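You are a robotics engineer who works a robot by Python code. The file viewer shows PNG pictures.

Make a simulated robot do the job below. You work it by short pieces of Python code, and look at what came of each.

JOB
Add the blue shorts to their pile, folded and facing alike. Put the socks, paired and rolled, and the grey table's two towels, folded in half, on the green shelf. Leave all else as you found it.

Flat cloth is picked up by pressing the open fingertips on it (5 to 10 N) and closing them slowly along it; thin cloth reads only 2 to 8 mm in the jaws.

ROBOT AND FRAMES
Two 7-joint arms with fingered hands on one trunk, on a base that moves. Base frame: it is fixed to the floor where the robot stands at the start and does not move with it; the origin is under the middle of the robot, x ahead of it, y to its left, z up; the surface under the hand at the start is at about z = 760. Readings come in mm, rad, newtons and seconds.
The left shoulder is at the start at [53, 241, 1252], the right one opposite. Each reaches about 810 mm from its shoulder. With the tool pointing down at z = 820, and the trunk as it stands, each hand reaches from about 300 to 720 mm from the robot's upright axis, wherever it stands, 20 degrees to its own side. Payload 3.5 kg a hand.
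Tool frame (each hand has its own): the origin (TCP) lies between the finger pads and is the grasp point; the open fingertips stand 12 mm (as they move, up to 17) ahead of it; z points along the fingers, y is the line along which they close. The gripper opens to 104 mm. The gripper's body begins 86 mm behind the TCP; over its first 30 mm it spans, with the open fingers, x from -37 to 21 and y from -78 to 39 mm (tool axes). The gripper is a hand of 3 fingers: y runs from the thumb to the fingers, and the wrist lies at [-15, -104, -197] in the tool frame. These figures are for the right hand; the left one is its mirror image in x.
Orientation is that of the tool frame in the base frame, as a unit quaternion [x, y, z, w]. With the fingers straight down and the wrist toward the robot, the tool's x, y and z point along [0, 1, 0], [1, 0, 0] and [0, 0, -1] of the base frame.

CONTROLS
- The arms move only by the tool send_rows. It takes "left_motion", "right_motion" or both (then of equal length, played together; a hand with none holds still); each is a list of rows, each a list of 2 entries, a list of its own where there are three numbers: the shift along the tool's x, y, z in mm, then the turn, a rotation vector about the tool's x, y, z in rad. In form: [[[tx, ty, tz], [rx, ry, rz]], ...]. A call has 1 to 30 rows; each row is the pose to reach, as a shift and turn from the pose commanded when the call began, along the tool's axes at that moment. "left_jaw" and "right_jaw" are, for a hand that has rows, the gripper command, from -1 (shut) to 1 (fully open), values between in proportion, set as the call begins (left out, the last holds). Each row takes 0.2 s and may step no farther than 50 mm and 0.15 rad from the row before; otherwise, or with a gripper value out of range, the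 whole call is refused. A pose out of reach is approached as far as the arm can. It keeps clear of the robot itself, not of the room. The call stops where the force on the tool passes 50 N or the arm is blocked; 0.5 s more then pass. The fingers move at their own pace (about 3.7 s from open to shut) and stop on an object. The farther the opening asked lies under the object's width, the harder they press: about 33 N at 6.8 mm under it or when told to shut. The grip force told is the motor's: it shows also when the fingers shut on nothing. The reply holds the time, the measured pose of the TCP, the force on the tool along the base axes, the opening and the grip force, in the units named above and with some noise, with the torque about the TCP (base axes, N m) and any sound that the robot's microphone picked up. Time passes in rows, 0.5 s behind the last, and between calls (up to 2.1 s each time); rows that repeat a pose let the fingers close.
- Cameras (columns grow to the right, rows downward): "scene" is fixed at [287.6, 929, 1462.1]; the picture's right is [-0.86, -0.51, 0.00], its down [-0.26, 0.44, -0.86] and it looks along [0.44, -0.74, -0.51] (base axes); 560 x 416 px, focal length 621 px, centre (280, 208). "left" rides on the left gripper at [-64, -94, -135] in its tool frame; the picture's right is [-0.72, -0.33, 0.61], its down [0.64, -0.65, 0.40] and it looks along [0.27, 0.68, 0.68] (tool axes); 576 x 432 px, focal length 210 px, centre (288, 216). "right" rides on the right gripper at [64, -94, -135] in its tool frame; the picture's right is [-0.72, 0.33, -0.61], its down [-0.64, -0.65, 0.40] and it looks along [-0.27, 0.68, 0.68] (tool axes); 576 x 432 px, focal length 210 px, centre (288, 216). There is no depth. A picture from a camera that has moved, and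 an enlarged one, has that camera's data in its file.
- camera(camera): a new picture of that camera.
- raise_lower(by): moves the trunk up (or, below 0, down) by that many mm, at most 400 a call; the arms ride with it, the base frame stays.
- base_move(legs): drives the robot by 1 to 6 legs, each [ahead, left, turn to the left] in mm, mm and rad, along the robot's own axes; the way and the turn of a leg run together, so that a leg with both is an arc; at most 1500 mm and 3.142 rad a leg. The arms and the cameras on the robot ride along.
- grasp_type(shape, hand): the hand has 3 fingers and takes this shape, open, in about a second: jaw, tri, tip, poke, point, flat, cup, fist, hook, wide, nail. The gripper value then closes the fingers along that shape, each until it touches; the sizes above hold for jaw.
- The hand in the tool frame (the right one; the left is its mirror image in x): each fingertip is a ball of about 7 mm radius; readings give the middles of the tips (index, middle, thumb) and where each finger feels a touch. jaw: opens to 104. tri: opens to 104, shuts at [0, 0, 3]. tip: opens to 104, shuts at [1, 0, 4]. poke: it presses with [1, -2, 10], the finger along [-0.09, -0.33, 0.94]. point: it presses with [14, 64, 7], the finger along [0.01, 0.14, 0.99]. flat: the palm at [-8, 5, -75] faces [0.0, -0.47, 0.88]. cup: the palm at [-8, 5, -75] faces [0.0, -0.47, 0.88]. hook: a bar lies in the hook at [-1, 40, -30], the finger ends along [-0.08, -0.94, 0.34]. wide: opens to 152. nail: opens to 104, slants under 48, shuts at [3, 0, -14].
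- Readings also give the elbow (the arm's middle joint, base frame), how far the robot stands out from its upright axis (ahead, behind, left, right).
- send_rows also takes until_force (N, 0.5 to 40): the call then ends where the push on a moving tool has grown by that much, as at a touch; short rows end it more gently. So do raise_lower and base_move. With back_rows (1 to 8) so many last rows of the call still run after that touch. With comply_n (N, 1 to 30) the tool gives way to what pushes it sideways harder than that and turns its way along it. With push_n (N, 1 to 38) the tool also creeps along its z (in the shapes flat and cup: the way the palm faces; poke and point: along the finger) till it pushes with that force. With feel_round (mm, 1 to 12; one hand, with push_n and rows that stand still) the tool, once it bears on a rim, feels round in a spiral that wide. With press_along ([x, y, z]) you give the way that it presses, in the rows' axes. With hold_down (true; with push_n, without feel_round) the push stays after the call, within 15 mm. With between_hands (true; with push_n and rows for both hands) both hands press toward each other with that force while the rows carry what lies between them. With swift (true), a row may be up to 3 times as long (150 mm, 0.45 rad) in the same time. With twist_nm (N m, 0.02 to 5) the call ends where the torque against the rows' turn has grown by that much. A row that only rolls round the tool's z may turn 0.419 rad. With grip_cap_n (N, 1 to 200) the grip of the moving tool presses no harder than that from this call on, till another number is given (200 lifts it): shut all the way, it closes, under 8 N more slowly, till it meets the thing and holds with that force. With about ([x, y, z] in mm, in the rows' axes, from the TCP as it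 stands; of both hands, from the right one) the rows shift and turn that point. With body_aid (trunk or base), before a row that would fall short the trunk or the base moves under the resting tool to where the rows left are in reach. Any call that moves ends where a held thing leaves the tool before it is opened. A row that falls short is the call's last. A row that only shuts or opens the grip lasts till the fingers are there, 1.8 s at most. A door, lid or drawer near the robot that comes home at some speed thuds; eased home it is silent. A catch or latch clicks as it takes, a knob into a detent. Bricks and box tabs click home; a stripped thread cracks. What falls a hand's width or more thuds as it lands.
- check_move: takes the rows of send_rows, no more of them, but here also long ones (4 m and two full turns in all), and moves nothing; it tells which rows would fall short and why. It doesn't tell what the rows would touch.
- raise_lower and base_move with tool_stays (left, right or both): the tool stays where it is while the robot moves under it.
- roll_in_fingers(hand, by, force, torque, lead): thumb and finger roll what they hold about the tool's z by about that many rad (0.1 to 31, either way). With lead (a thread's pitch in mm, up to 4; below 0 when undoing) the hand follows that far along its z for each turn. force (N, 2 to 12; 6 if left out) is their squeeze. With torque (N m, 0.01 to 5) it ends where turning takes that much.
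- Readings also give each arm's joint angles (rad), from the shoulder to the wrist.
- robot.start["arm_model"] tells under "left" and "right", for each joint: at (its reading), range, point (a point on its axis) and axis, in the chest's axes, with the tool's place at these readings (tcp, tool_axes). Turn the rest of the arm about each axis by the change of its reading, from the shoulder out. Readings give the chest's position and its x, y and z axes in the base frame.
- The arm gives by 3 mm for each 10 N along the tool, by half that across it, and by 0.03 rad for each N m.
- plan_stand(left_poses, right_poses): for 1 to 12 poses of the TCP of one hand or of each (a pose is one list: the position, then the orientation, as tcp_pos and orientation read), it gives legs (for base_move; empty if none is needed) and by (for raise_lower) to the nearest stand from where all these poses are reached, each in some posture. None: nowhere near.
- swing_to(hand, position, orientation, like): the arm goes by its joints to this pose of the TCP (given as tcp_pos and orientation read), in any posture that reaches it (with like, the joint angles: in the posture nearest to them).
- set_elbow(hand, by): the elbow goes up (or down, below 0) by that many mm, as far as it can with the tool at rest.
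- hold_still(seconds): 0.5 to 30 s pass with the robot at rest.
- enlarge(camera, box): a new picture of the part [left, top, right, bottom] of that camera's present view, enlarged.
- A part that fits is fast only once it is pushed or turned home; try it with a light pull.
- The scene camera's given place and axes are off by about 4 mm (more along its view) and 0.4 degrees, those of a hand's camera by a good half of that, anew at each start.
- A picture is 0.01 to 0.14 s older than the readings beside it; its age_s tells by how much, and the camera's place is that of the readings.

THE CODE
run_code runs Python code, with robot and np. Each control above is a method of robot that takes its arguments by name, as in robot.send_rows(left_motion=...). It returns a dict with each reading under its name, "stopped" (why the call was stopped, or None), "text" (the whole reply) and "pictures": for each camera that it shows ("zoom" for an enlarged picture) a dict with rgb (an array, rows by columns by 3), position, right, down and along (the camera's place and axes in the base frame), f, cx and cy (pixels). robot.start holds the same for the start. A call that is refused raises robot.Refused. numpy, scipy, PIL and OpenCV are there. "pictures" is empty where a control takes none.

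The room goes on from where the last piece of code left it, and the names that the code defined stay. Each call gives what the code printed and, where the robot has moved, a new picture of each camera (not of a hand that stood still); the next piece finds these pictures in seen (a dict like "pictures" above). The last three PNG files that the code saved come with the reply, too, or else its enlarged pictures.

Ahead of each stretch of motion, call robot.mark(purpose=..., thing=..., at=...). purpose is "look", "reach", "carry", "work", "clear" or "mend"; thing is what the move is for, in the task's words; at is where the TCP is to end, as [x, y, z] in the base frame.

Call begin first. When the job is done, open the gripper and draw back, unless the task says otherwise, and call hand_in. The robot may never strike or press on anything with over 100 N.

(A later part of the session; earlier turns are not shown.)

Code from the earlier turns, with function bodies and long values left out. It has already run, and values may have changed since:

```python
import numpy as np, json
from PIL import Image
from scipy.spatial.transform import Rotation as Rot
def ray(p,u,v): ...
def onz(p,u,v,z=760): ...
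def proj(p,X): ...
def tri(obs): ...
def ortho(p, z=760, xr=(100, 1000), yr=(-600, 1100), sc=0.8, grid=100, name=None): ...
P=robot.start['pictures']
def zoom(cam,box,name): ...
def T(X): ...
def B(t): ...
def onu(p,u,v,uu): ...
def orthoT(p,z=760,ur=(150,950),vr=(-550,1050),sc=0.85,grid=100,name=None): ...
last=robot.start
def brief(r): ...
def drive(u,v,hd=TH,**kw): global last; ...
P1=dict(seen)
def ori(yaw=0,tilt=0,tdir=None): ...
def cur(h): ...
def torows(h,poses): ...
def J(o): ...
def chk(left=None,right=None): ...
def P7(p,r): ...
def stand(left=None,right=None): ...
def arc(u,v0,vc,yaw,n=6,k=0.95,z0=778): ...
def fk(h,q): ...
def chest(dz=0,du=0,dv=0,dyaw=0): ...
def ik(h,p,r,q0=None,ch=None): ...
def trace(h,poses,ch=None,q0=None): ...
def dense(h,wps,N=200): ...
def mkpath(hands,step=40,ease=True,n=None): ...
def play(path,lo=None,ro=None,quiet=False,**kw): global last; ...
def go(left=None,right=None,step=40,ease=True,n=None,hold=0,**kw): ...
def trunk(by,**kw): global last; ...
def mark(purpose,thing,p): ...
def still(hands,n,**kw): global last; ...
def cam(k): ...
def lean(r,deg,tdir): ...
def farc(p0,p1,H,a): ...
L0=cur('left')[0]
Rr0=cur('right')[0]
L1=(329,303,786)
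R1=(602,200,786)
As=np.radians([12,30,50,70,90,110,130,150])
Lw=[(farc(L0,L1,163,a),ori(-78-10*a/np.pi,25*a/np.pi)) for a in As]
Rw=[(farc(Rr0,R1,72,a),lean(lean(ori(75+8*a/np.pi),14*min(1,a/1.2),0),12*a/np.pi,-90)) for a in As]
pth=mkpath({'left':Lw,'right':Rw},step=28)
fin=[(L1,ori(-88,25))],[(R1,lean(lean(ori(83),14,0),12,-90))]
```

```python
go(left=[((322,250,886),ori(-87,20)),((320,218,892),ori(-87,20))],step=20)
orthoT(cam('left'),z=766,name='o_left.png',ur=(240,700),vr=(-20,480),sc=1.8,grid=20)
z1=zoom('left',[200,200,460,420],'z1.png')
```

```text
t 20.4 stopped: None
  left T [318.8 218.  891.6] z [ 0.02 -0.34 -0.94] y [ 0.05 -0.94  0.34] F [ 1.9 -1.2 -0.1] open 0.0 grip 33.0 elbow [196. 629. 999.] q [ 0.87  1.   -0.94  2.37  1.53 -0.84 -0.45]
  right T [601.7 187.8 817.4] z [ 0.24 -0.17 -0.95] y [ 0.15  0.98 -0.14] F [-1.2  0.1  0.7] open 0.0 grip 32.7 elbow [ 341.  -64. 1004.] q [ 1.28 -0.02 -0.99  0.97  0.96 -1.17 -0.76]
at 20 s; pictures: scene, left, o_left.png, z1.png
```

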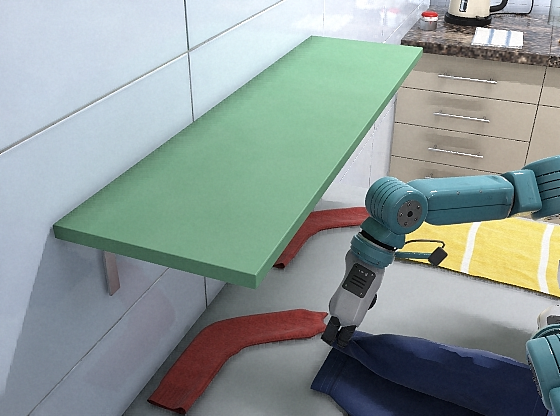

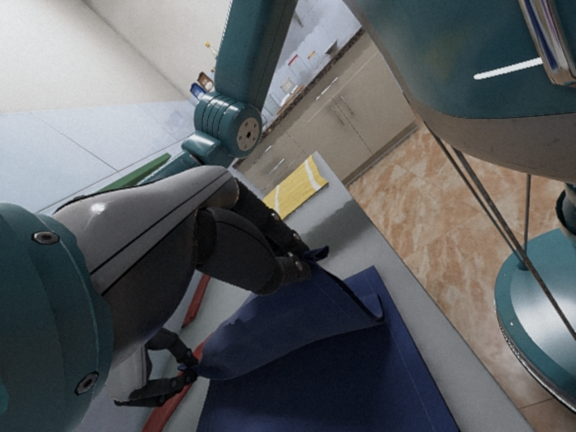

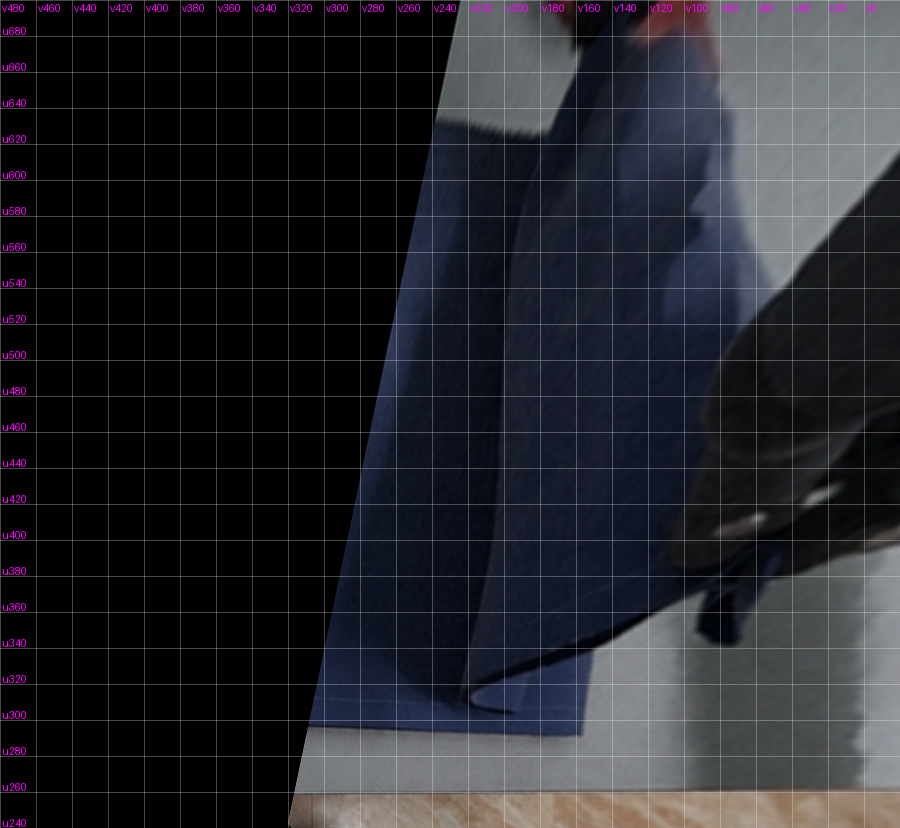

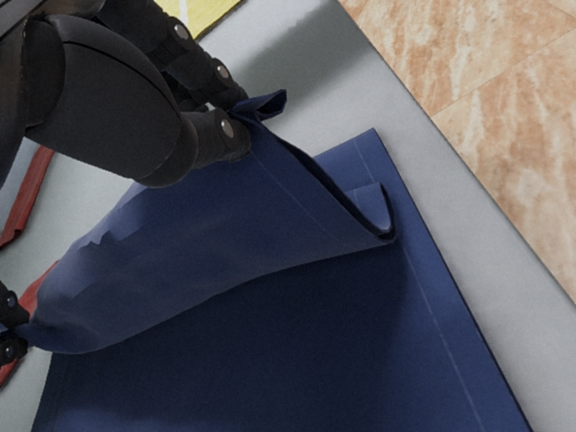

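```python
go(left=[((326,190,917),ori(-87,20)),((328,163,920),ori(-87,20))],step=20)
orthoT(cam('left'),z=766,name='o_left.png',ur=(240,700),vr=(-20,480),sc=1.8,grid=20)
z1=zoom('left',[200,200,460,420],'z1.png')
z3=zoom('scene',[290,230,560,416],'z3.png')
```

```text
t 21.9 stopped: None
  left T [327.2 162.1 920. ] z [ 0.01 -0.34 -0.94] y [ 0.04 -0.94  0.34] F [ 1.2 -1.5  0.1] open 0.0 grip 33.1 elbow [251. 582. 986.] q [ 1.03  0.77 -1.    2.34  1.38 -0.94 -0.2 ]
  right T [601.8 187.7 817.4] z [ 0.24 -0.17 -0.95] y [ 0.15  0.98 -0.14] F [-0.5 -0.3  0.5] open 0.0 grip 33.0 elbow [ 341.  -64. 1004.] q [ 1.28 -0.02 -0.99  0.97  0.96 -1.17 -0.76]
at 22 s; pictures: scene, left, o_left.png, z1.png, z3.png
```

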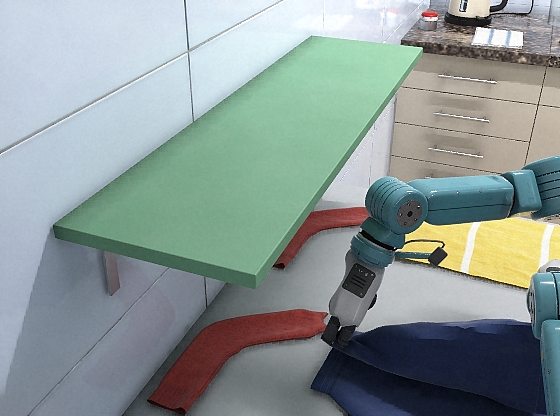

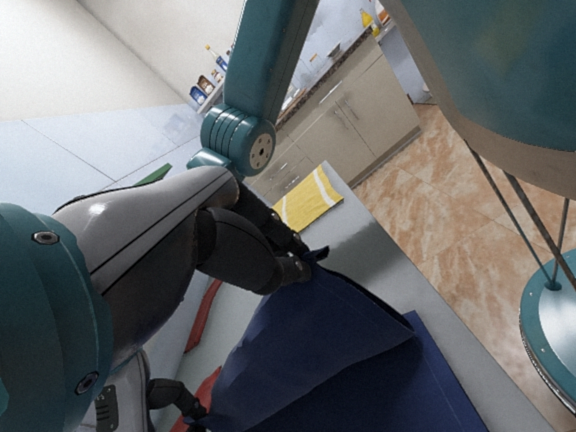

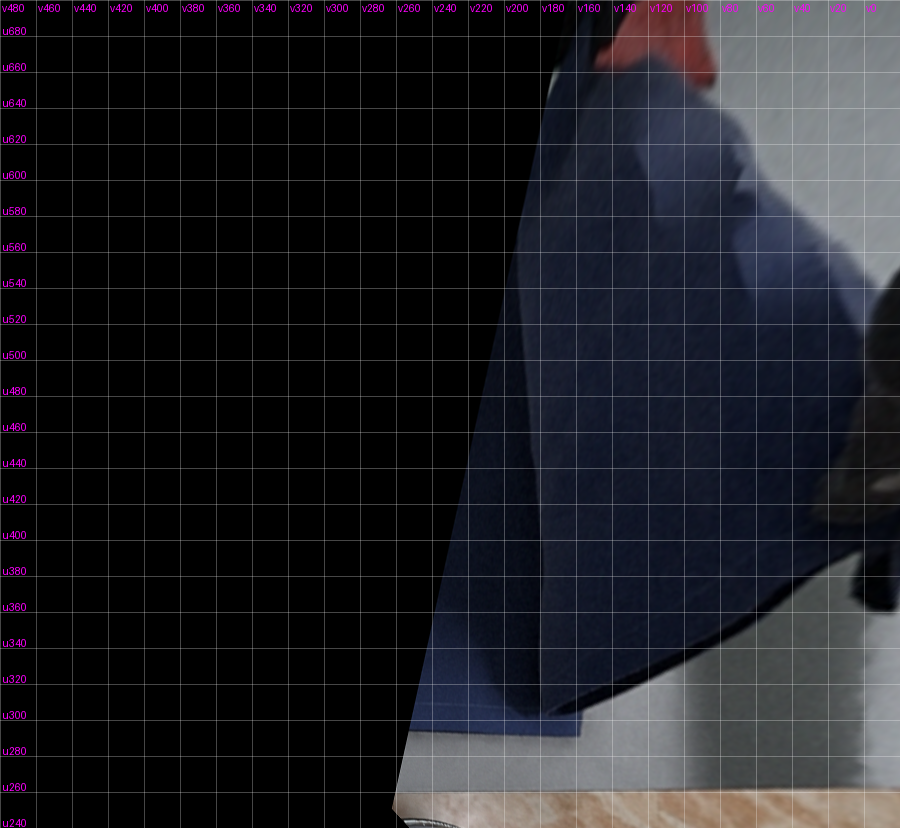

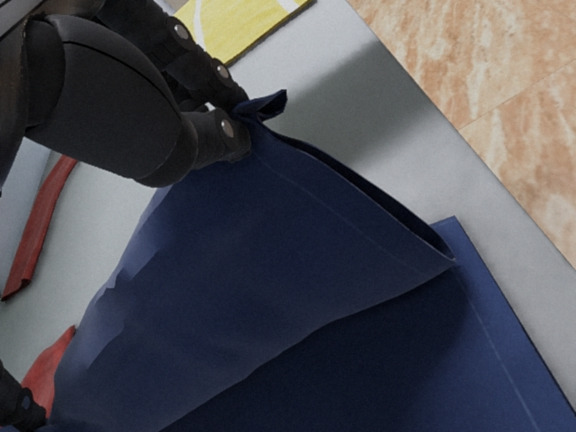

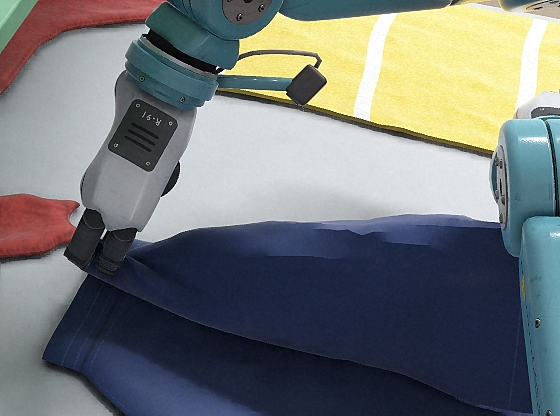

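```python
rl=ori(-87,20); rr=cur('right')[1]; pr=cur('right')[0]
go(left=[((324,138,919),rl),((322,176,917),rl),((322,215,890),rl),((324,258,846),ori(-88,23)),((326,285,810),ori(-88,25)),((327,303,786),ori(-88,25))],
   right=[(pr,rr),(pr+[0,1,0],rr),((602,192,812),rr),((602,198,803),fin[1][0][1]),((602,202,793),fin[1][0][1]),((602,204,786),fin[1][0][1])],step=22)
orthoT(cam('left'),z=768,name='o_left.png',ur=(240,700),vr=(-20,480),sc=1.8,grid=20)
orthoT(cam('right'),z=768,name='o_right.png',ur=(240,700),vr=(-20,480),sc=1.8,grid=20)
z1=zoom('left',[200,170,460,390],'z1.png')
```

```text
t 25.3 stopped: None
  left T [328.2 303.1 786.2] z [ 0.02 -0.42 -0.91] y [ 0.03 -0.9   0.42] F [ 2.7 -3.   1.5] open 0.0 grip 32.9 elbow [ 131.  655. 1002.] q [ 0.52  1.16 -0.87  2.05  2.07 -0.73 -1.38]
  right T [601.7 206.3 786.2] z [ 0.24 -0.2  -0.95] y [ 0.12  0.98 -0.18] F [-2.6 -0.2  0.5] open 0.0 grip 33.0 elbow [ 349.  -42. 1027.] q [ 1.39 -0.08 -1.29  0.78  1.21 -0.99 -0.78]
at 25 s; pictures: scene, right, left, o_left.png, o_right.png, z1.png
```

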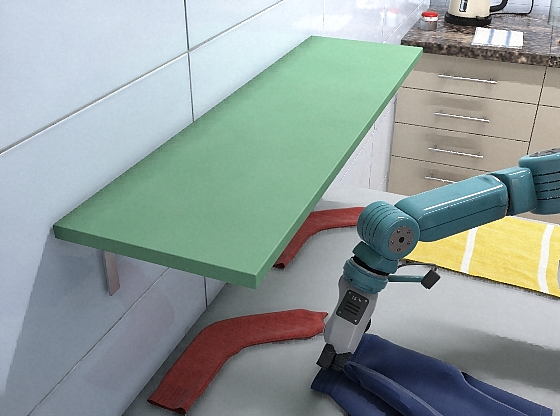

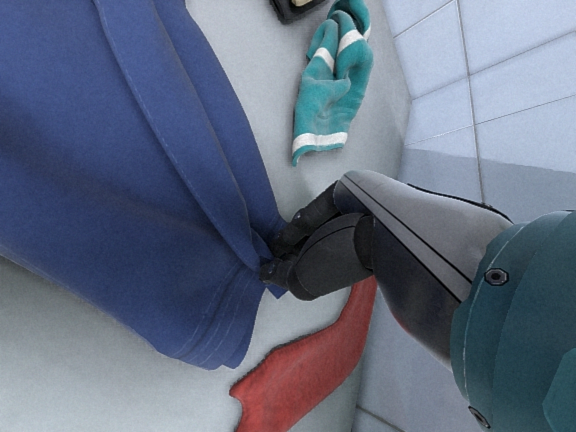

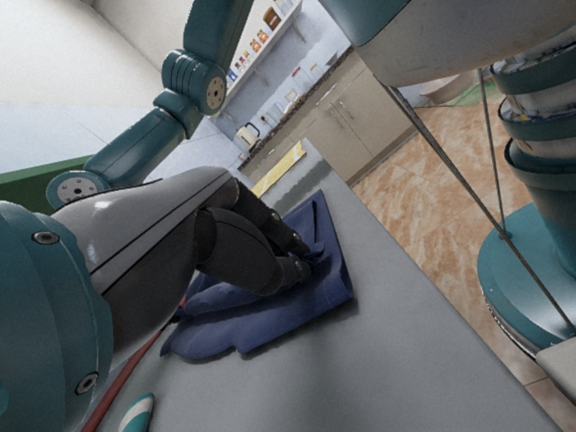

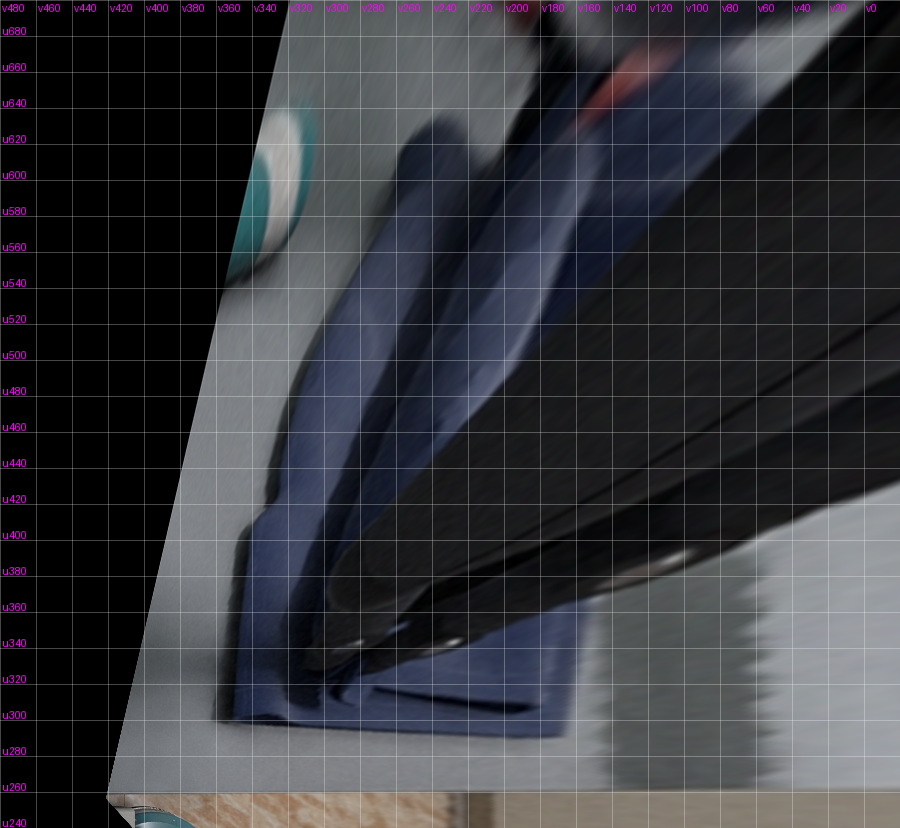

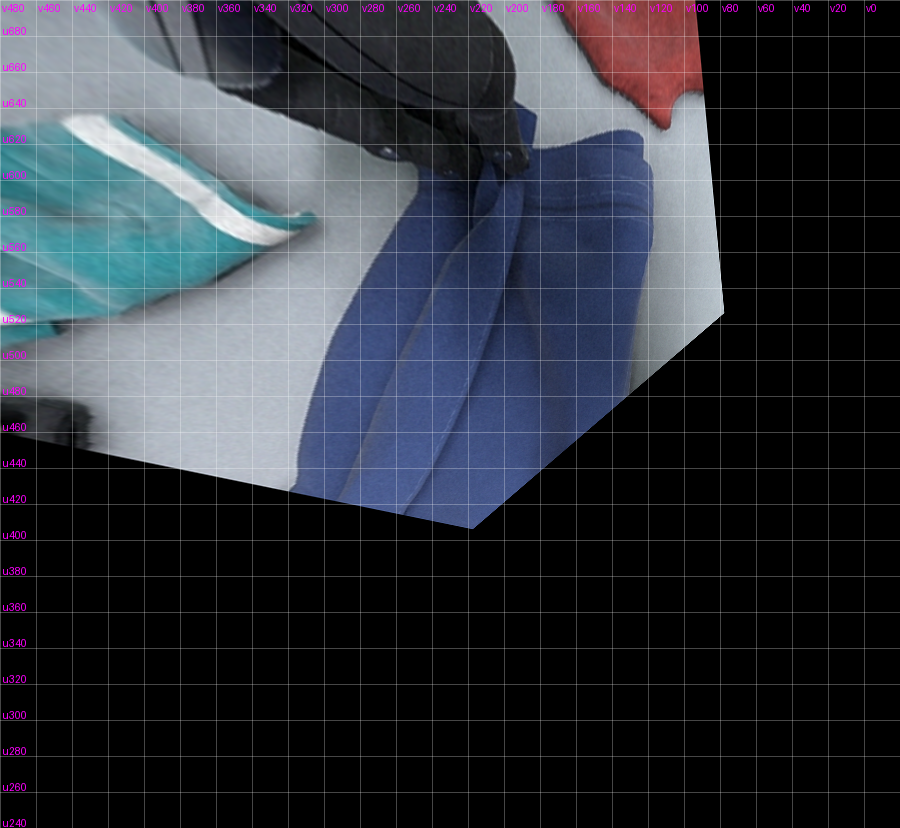

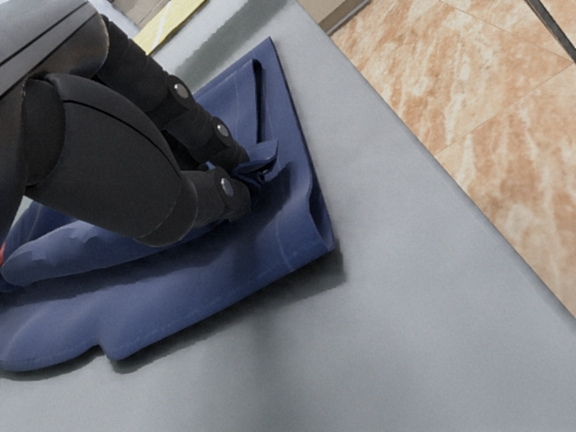

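```python
pl_,rl=cur('left');pr,rr=cur('right')
mark('clear','blue shorts',(320,345,810))
go(left=[((321,305,788),rl),((321,316,794),rl)],right=[((602,207,787),rr),((602,216,790),rr)],n=8,lo=42,ro=42)
z1=zoom('left',[200,170,460,390],'z1.png')
z2=zoom('right',[100,120,400,380],'z2.png')
z3=zoom('scene',[290,290,480,416],'z3.png')
```

```text
t 27.1 stopped: None
  left T [320.1 315.5 793.8] z [ 0.02 -0.42 -0.91] y [ 0.03 -0.91  0.42] F [-0.  -2.2  0.4] open 43.2 grip 0.0 elbow [ 123.  663. 1016.] q [ 0.48  1.22 -0.84  2.08  2.12 -0.73 -1.42]
  right T [602.3 214.2 790.1] z [ 0.24 -0.2  -0.95] y [ 0.12  0.98 -0.18] F [ 0.8 -1.3  0.5] open 43.2 grip 0.1 elbow [ 353.  -35. 1041.] q [ 1.45 -0.1  -1.42  0.74  1.34 -0.94 -0.77]
at 27 s; pictures: scene, right, left, z1.png, z2.png, z3.png
```

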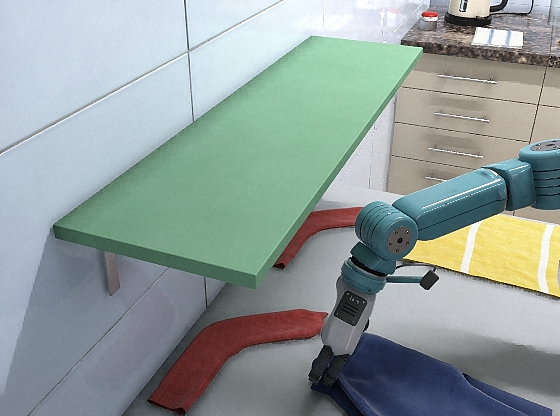

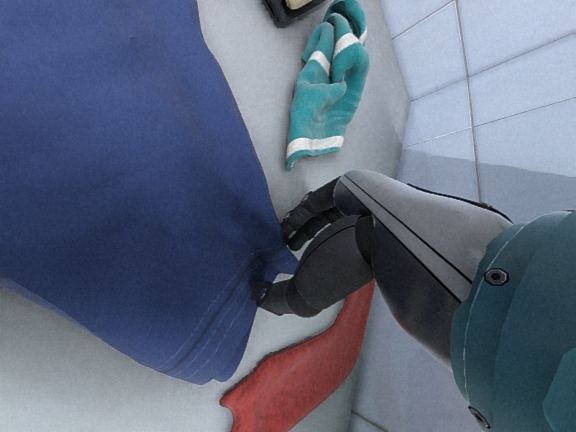

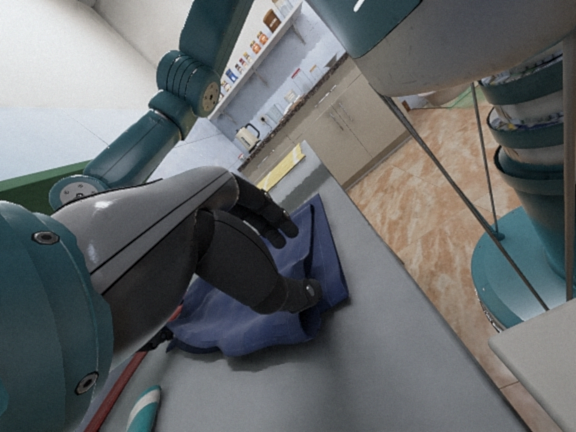

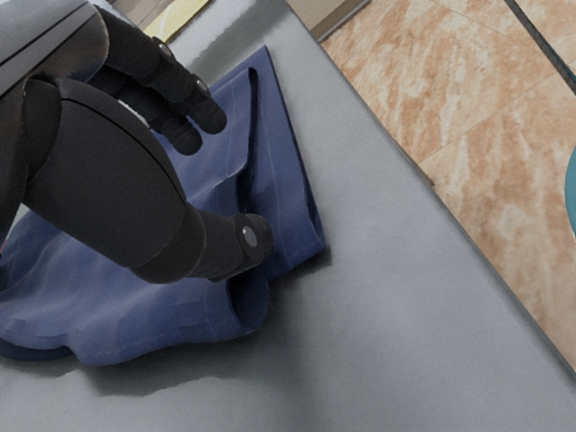

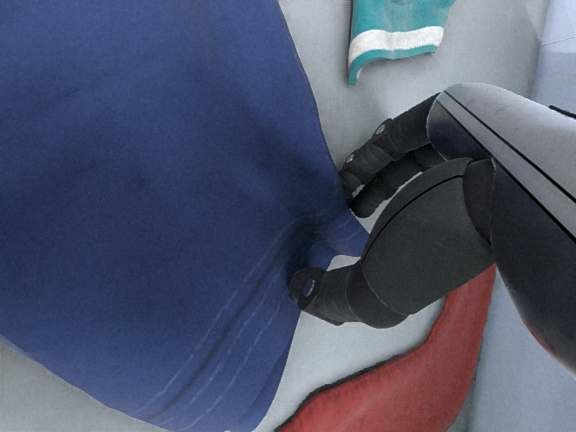

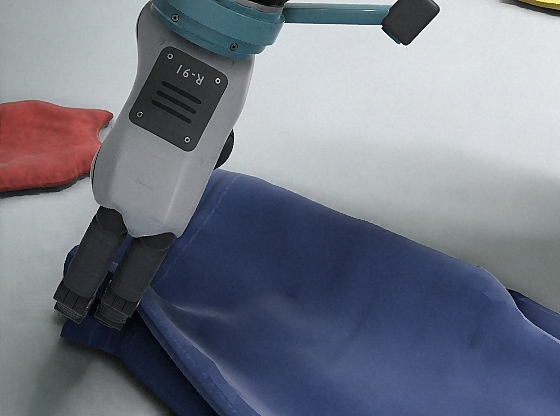

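```python
mark('clear','blue shorts',(320,345,880))
go(left=[((316,326,815),rl),((325,345,885),ori(-55,10))],right=[((598,230,808),rr),((560,200,865),ori(45,5))],step=30)
PL,PR,PS=cam('left'),cam('right'),cam('scene')
orthoT(PL,z=770,name='o_left.png',ur=(240,700),vr=(60,700),sc=1.8,grid=20)
orthoT(PR,z=770,name='o_right.png',ur=(240,700),vr=(60,700),sc=1.8,grid=20)
z3=zoom('scene',[290,270,560,416],'z3.png')
```

```text
t 29.3 stopped: None
  left T [323.3 346.3 880.8] z [ 0.1  -0.21 -0.97] y [ 0.47 -0.85  0.23] F [-0.1 -0.8  0.4] open 43.2 grip 0.1 elbow [  94.  690. 1122.] q [ 0.56  1.58 -0.76  2.51  1.43 -0.47 -0.21]
  right T [561.  204.1 864.6] z [ 0.06  0.05 -1.  ] y [0.68 0.73 0.08] F [1.  0.7 0.7] open 43.2 grip 0.1 elbow [ 356. -139. 1049.] q [ 1.47  0.25 -1.42  1.45  0.97 -0.95  0.45]
  > left hand out of reach, approached as far as the arm can: row 9 (row 9: joint 4 at its end (1 is at the shoulder); short by 4.0 mm and 0.087 rad)
at 29 s; pictures: scene, right, left, o_left.png, o_right.png, z3.png
```

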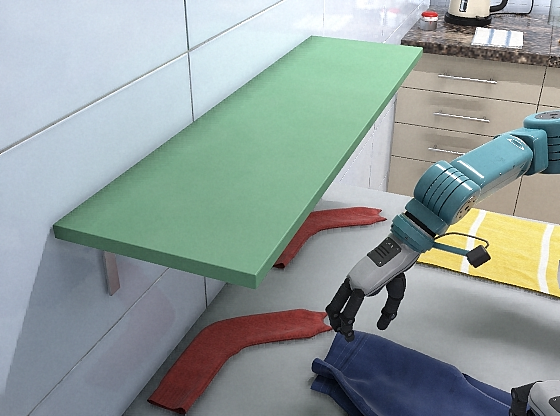

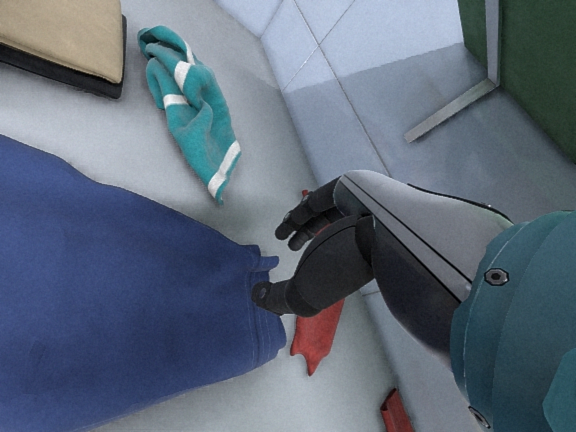

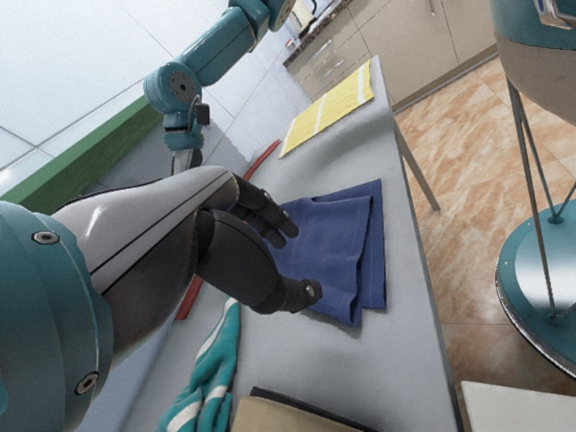

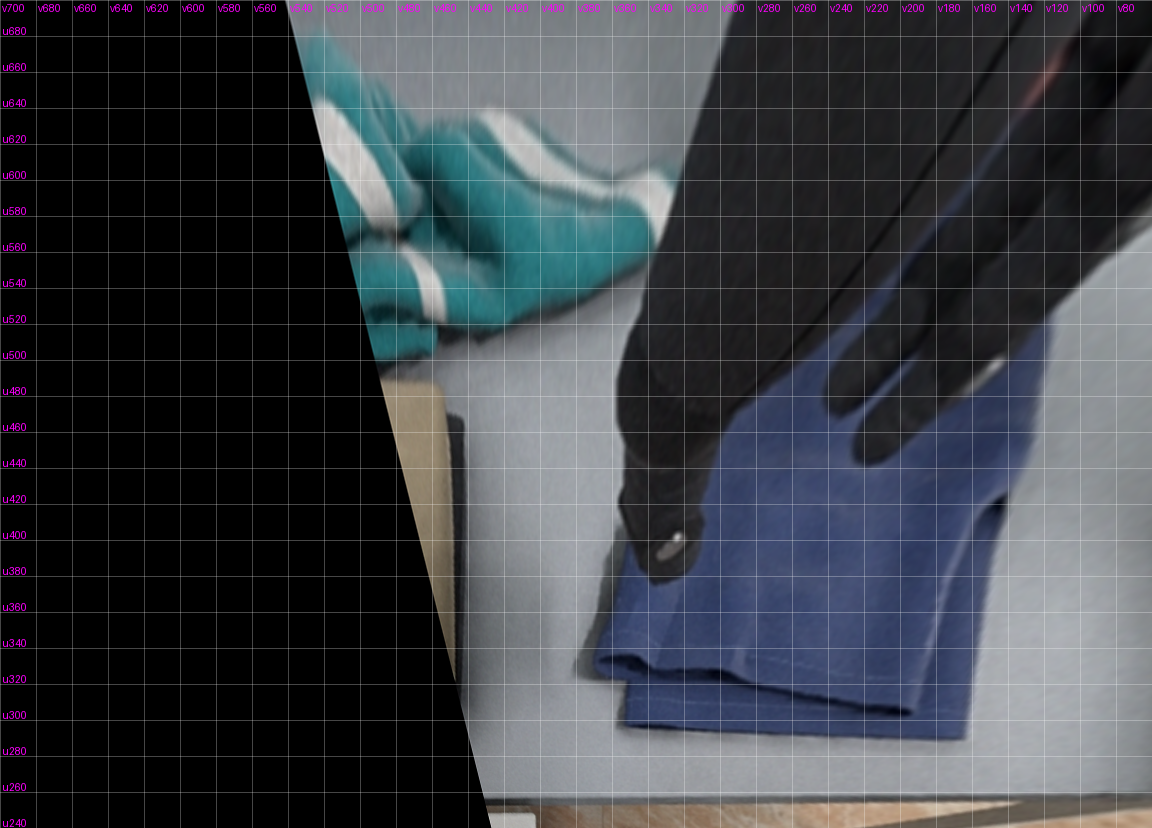

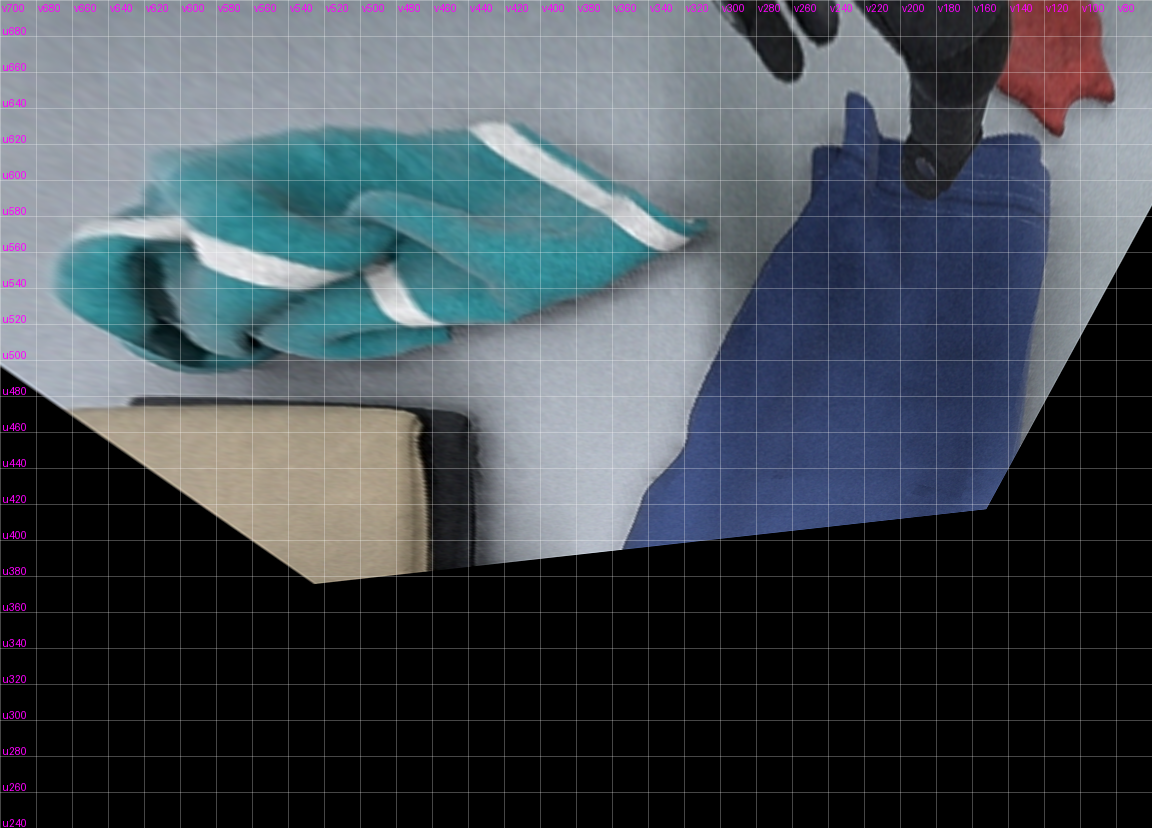

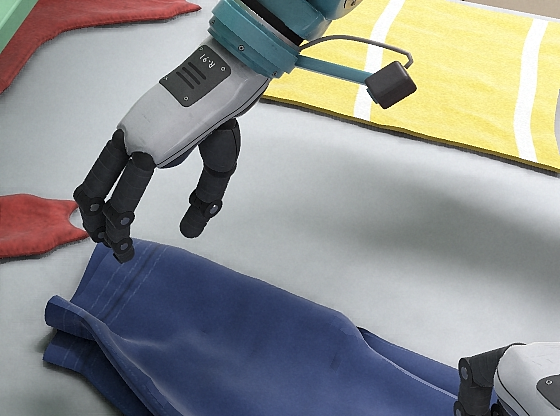

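```python
z1=zoom('scene',[295,320,405,402],'z1.png')
z2=zoom('right',[190,210,340,390],'z2.png')
z3=zoom('right',[0,0,260,200],'z3.png')
# pile corners by triangulation
pl0=P['left'];pl1=P1['left']
print('far right top',tri([(pl0,226.3,340.5),(pl1,296,230.5),(PR,121.5,82.5),(PL,243,396)]))
print(T(tri([(pl0,226.3,340.5),(pl1,296,230.5),(PR,121.5,82.5),(PL,243,396)])[0]))
```

```text
far right top (array([399.75123731, 514.72626359, 780.84139396]), [2.1, 2.7, 3.7, 1.5])
[467.49693599 454.08236366 780.84139396]
at 29 s; pictures: z1.png, z2.png, z3.png
```

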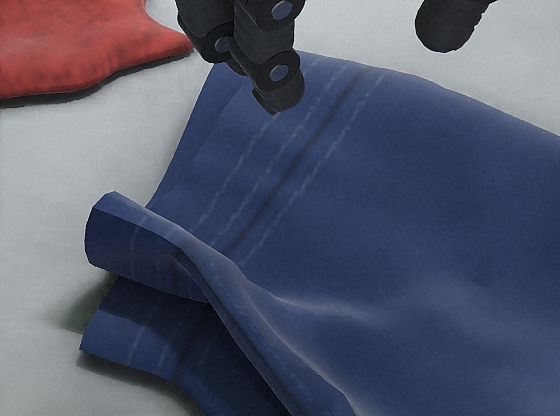

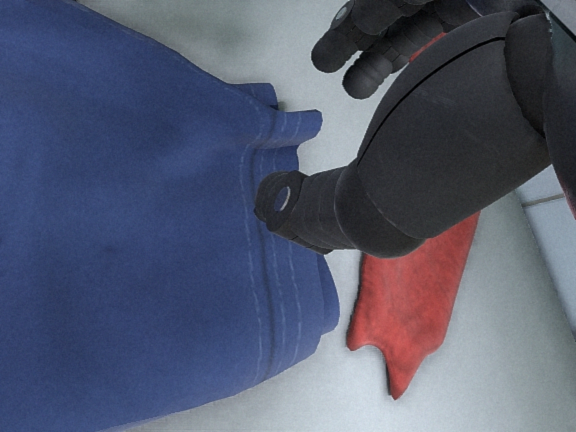

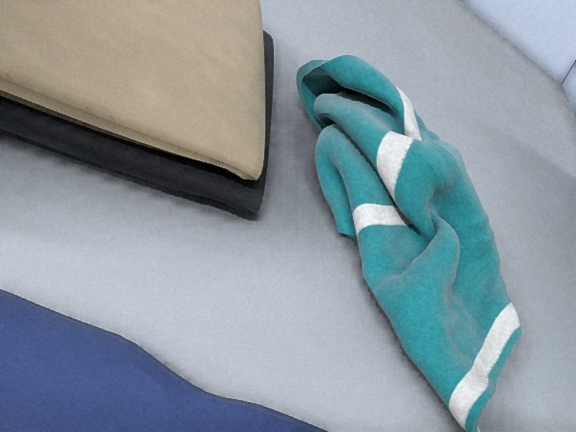

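```python
mark('reach','blue shorts',(596,190,777))
pth=mkpath({'left':[((440,290,872),ori(-30)),((580,198,835),ori(-6)),((596,190,785),ori(-4))],
            'right':[((490,80,878),ori(55)),((425,-15,880),ori(65)),((420,-25,880),ori(66))]},step=35)
chk(pth['left'],pth['right'])
play(pth)
r=still(['left'],6,push_n=7)
z1=zoom('scene',[295,320,405,402],'z1.png')
z2=zoom('left',[220,190,380,330],'z2.png')
```

```text
every row is in reach
left fingertips at the last pose, as now bent (base frame): [[591.0, 265.0, 779.0], [590.0, 282.0, 779.0], [533.0, 267.0, 780.0]]
right fingertips at the last pose, as now bent (base frame): [[422.0, 63.0, 875.0], [438.0, 58.0, 876.0], [412.0, 6.0, 877.0]]
t 32.4 stopped: None
  left T [594.9 189.3 783.2] z [-0.01  0.   -1.  ] y [ 1.   -0.08 -0.01] F [ 0.4 -0.5 -0.1] open 43.2 grip 0.0 elbow [312. 423. 953.] q [ 1.09  0.2  -1.04  1.38  0.35 -1.32  0.88]
  right T [420.6 -25.2 879.8] z [ 0. -0. -1.] y [0.41 0.91 0.  ] F [-0.   0.6  0.7] open 43.2 grip 0.0 elbow [ 222. -349. 1080.] q [ 1.41  1.1  -1.34  2.14  1.48 -0.94 -0.16]
t 33.8 stopped: None
  left T [595.1 188.5 774.2] z [-0. -0. -1.] y [ 1.   -0.08 -0.  ] F [-0.3 -0.6  6.9] open 43.6 grip 0.0 elbow [310. 422. 950.] q [ 1.07  0.19 -1.04  1.36  0.34 -1.3   0.88]
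  right T [420.3 -25.1 879.8] z [ 0. -0. -1.] y [0.41 0.91 0.  ] F [-0.1  0.4  0.3] open 43.2 grip 0.0 elbow [ 222. -349. 1080.] q [ 1.41  1.1  -1.34  2.14  1.48 -0.94 -0.16]
at 34 s; pictures: scene, right, left, z1.png, z2.png
```

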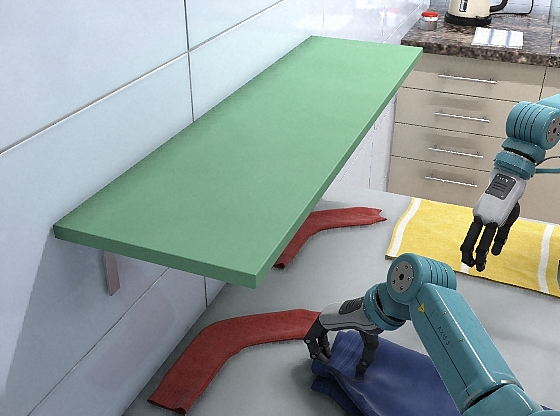

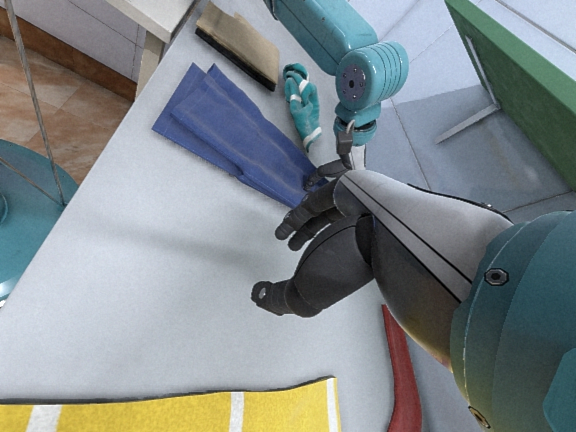

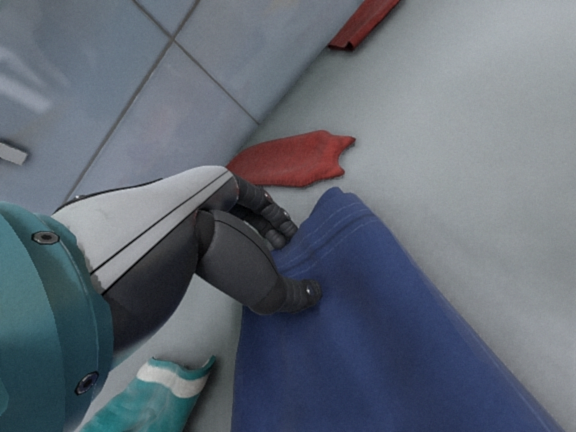

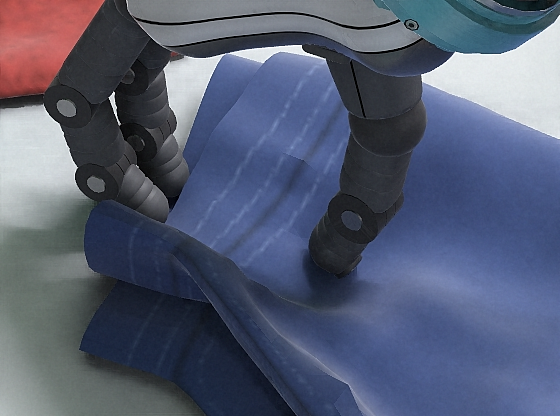

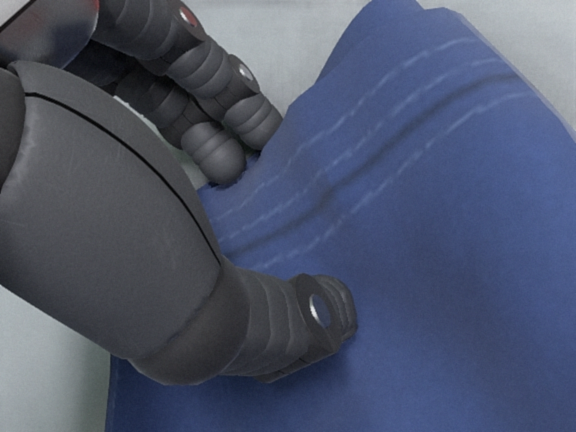

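```python
r=still(['left'],10,push_n=7,left_jaw=-1)
print(r['left_fingertips'])
z1=zoom('scene',[295,320,405,402],'z1.png')
z2=zoom('left',[220,170,380,330],'z2.png')
z3=zoom('right',[270,130,390,220],'z3.png')
```

```text
t 38.2 stopped: None
  left T [594.7 188.1 774.7] z [-0. -0. -1.] y [ 1.   -0.08 -0.  ] F [-0.3 -1.3  7.2] open 0.0 grip 32.9 elbow [310. 422. 949.] q [ 1.07  0.19 -1.04  1.37  0.34 -1.3   0.88]
  right T [420.2 -25.1 880. ] z [ 0. -0. -1.] y [0.41 0.91 0.  ] F [0.2 0.6 0.3] open 43.2 grip 0.0 elbow [ 222. -349. 1080.] q [ 1.41  1.1  -1.34  2.14  1.48 -0.94 -0.16]
[[-5.5, -2.3, 2.2], [9.4, -3.3, 1.6], [0.9, -20.1, 2.3]]
at 38 s; pictures: scene, left, z1.png, z2.png, z3.png
```

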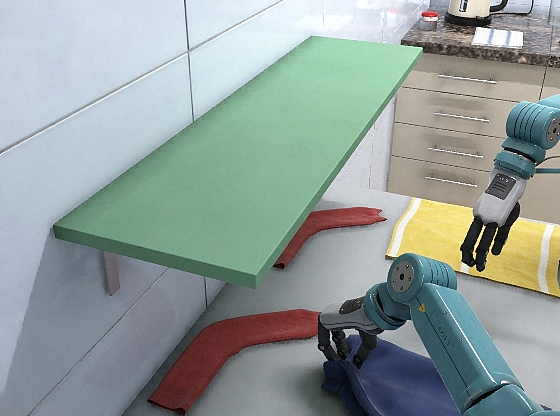

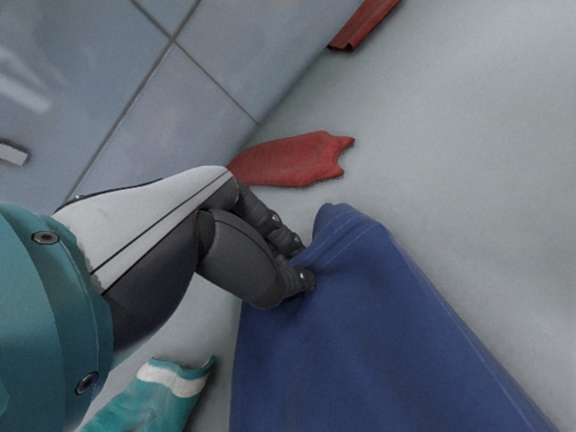

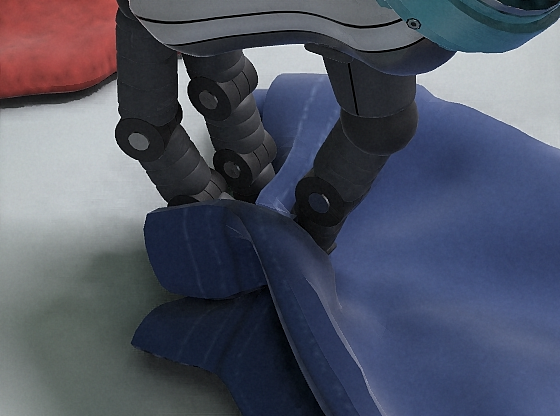

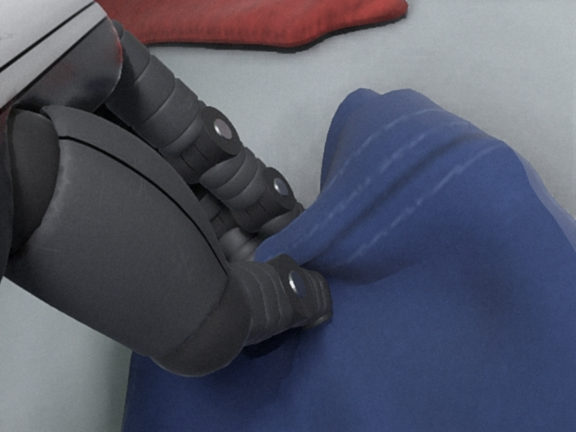

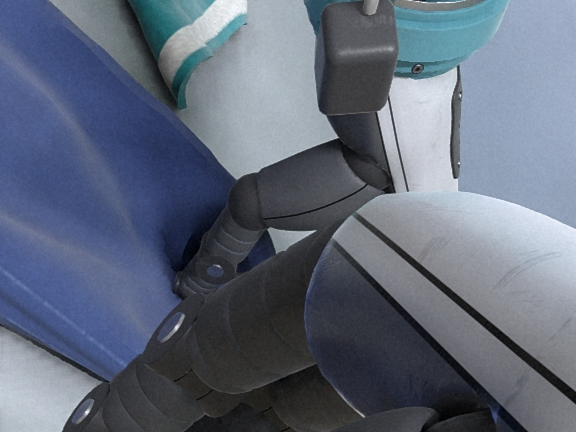

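```python
X,e=tri([(P1['left'],419,350),(PL,462,382)]);print('stool corner',T(X).round(),e)
mark('carry','blue shorts',(330,530,810))
go(left=[((588,189,805),ori(-4)),((555,193,870),ori(-4,5))],step=25)
z1=zoom('scene',[280,250,440,380],'z1.png')
z2=zoom('left',[200,150,420,350],'z2.png')
def chest0(dz=0):
    # the start posture of the trunk, at the present base place
    b=last['robot x, y, heading'];Ry=Rot.from_rotvec([0,0,b[2]]).as_matrix()
    return np.array([b[0],b[1],0])+Ry@np.array([33.2,0,1254+dz]),Ry@np.array(robot.start['chest axes']).T
q=trace('left',[((480,200,960),ori(-4,15))])
q=trace('left',[((480,200,1085),ori(-4,15)),((420,380,1100),ori(0,25)),((370,530,1090),ori(0,30)),((460,530,950),ori(0,30)),((400,530,900),ori(0,35)),((320,530,815),ori(0,35))],chest0(),q)
```

```text
stool corner [250. 401. 750.] [1.5, 1.5]
t 40.4 stopped: None
  left T [555.2 192.8 866. ] z [ 0.09  0.   -1.  ] y [ 0.99 -0.06  0.09] F [ 0.1 -0.8 -0.5] open 0.0 grip 32.3 elbow [313. 449. 961.] q [ 1.11  0.28 -1.01  1.76  0.32 -1.59  0.97]
  right T [420.7 -25.1 879.7] z [ 0. -0. -1.] y [0.41 0.91 0.  ] F [ 0.8 -0.4  0.1] open 43.2 grip 0.0 elbow [ 222. -349. 1080.] q [ 1.41  1.1  -1.34  2.14  1.48 -0.94 -0.16]
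  left [480 200 960] err 0.0 q [ 1.14  0.32 -0.99  2.23  0.26 -1.92  1.07] elb [317. 461. 973.] wr [ 330.  226. 1124.]
  left [ 480  200 1085] err 0.0 q [ 1.1   0.33 -0.99  2.1   0.3  -1.82  1.04] elb [ 288.  464. 1108.] wr [ 329.  226. 1249.]
  left [ 420  380 1100] err 27.4 q [ 1.05  1.12 -0.95  2.49  0.47 -1.44  1.22] elb [ 168.  649. 1177.] wr [ 272.  397. 1240.]
  left [ 370  530 1090] err 17.4 q [-0.23  0.63  0.71  2.49  0.88 -1.18  0.16] elb [ -20.  583. 1025.] wr [ 192.  562. 1207.]
  left [460 530 950] err 0.0 q [-0.1   0.42  0.32  2.1   0.56 -0.82 -0.06] elb [  7. 520. 980.] wr [ 271.  545. 1069.]
  left [400 530 900] err 0.0 q [-0.41  0.4   0.33  2.1   0.65 -0.42 -0.16] elb [-77. 513. 999.] wr [ 201.  545. 1002.]
  left [320 530 815] err 0.0 q [-0.52  0.06  0.49  1.92  1.53 -0.45 -1.31] elb [-119.  422.  991.] wr [121. 545. 917.]
at 40 s; pictures: scene, left, z1.png, z2.png
```

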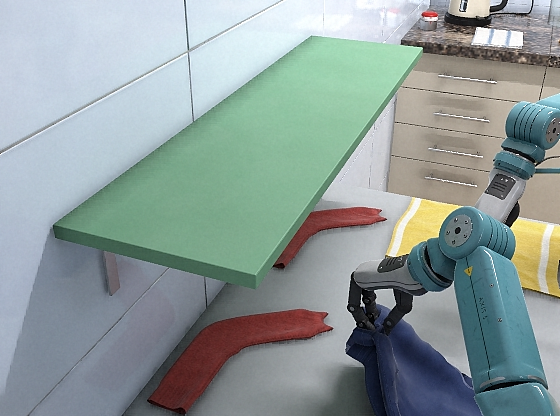

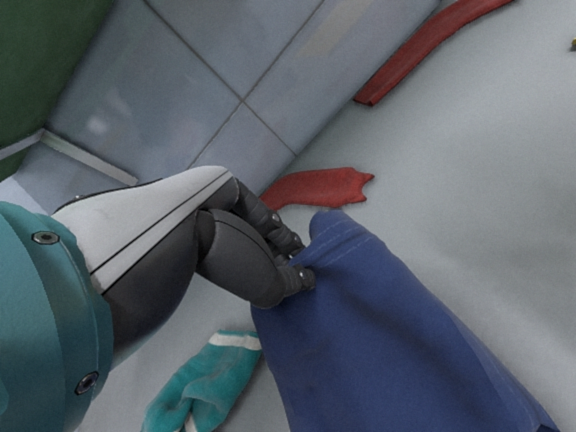

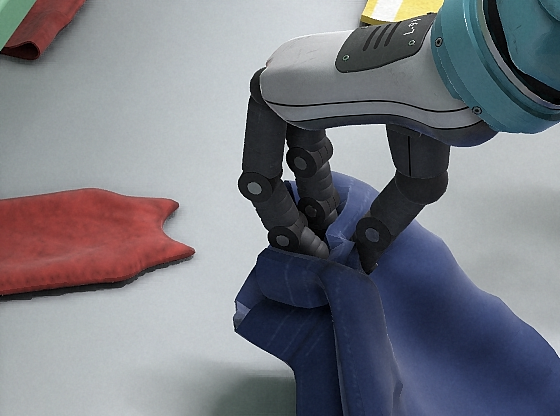

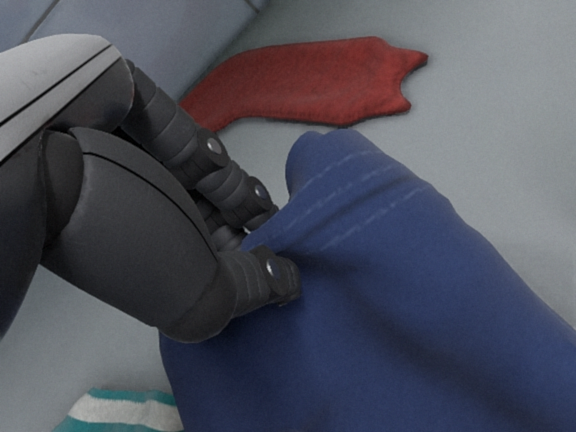

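```python
go(left=[((520,196,885),ori(-4,10))],right=[((420,-25,850),ori(108,12))],step=30)
trunk(235)
PR=cam('right')
im=Image.fromarray(PR['rgb']).resize((1152,864),Image.LANCZOS);im.save('r2.png')
z1=zoom('scene',[330,130,560,416],'z1.png')
```

```text
t 42.6 stopped: None
  left T [519.9 195.8 884.7] z [ 0.17 -0.02 -0.99] y [ 0.98 -0.07  0.17] F [ 0.4 -0.8 -0.5] open 0.0 grip 32.8 elbow [301. 465. 952.] q [ 1.06  0.34 -1.02  1.99  0.24 -1.67  1.03]
  right T [419.7 -24.5 849.8] z [-0.07  0.2  -0.98] y [-0.3   0.93  0.21] F [ 0.8 -0.8  0.4] open 43.2 grip 0.0 elbow [ 252. -318. 1044.] q [ 1.28  0.93 -1.26  1.68  2.1  -1.24 -1.34]
t 46.0 stopped: None
  left T [ 520.3  195.9 1119.1] z [ 0.18 -0.01 -0.98] y [ 0.98 -0.07  0.18] F [-0.2 -0.5 -1.7] open 0.0 grip 33.1 elbow [ 225.  404. 1153.] q [ 0.74  0.11 -0.7   1.76  0.05 -1.57  0.66]
  right T [ 420.   -25.  1083.9] z [-0.07  0.2  -0.98] y [-0.3   0.93  0.21] F [ 1.2  0.3 -0.3] open 43.2 grip 0.1 elbow [ 219. -253. 1216.] q [ 0.89  0.62 -0.73  1.38  1.78 -1.61 -1.34]
  chest [  -8.  148. 1369.] [ 0.99   0.139 -0.034] [-463.0, 291.0]
at 47 s; pictures: scene, right, left, r2.png, z1.png
```

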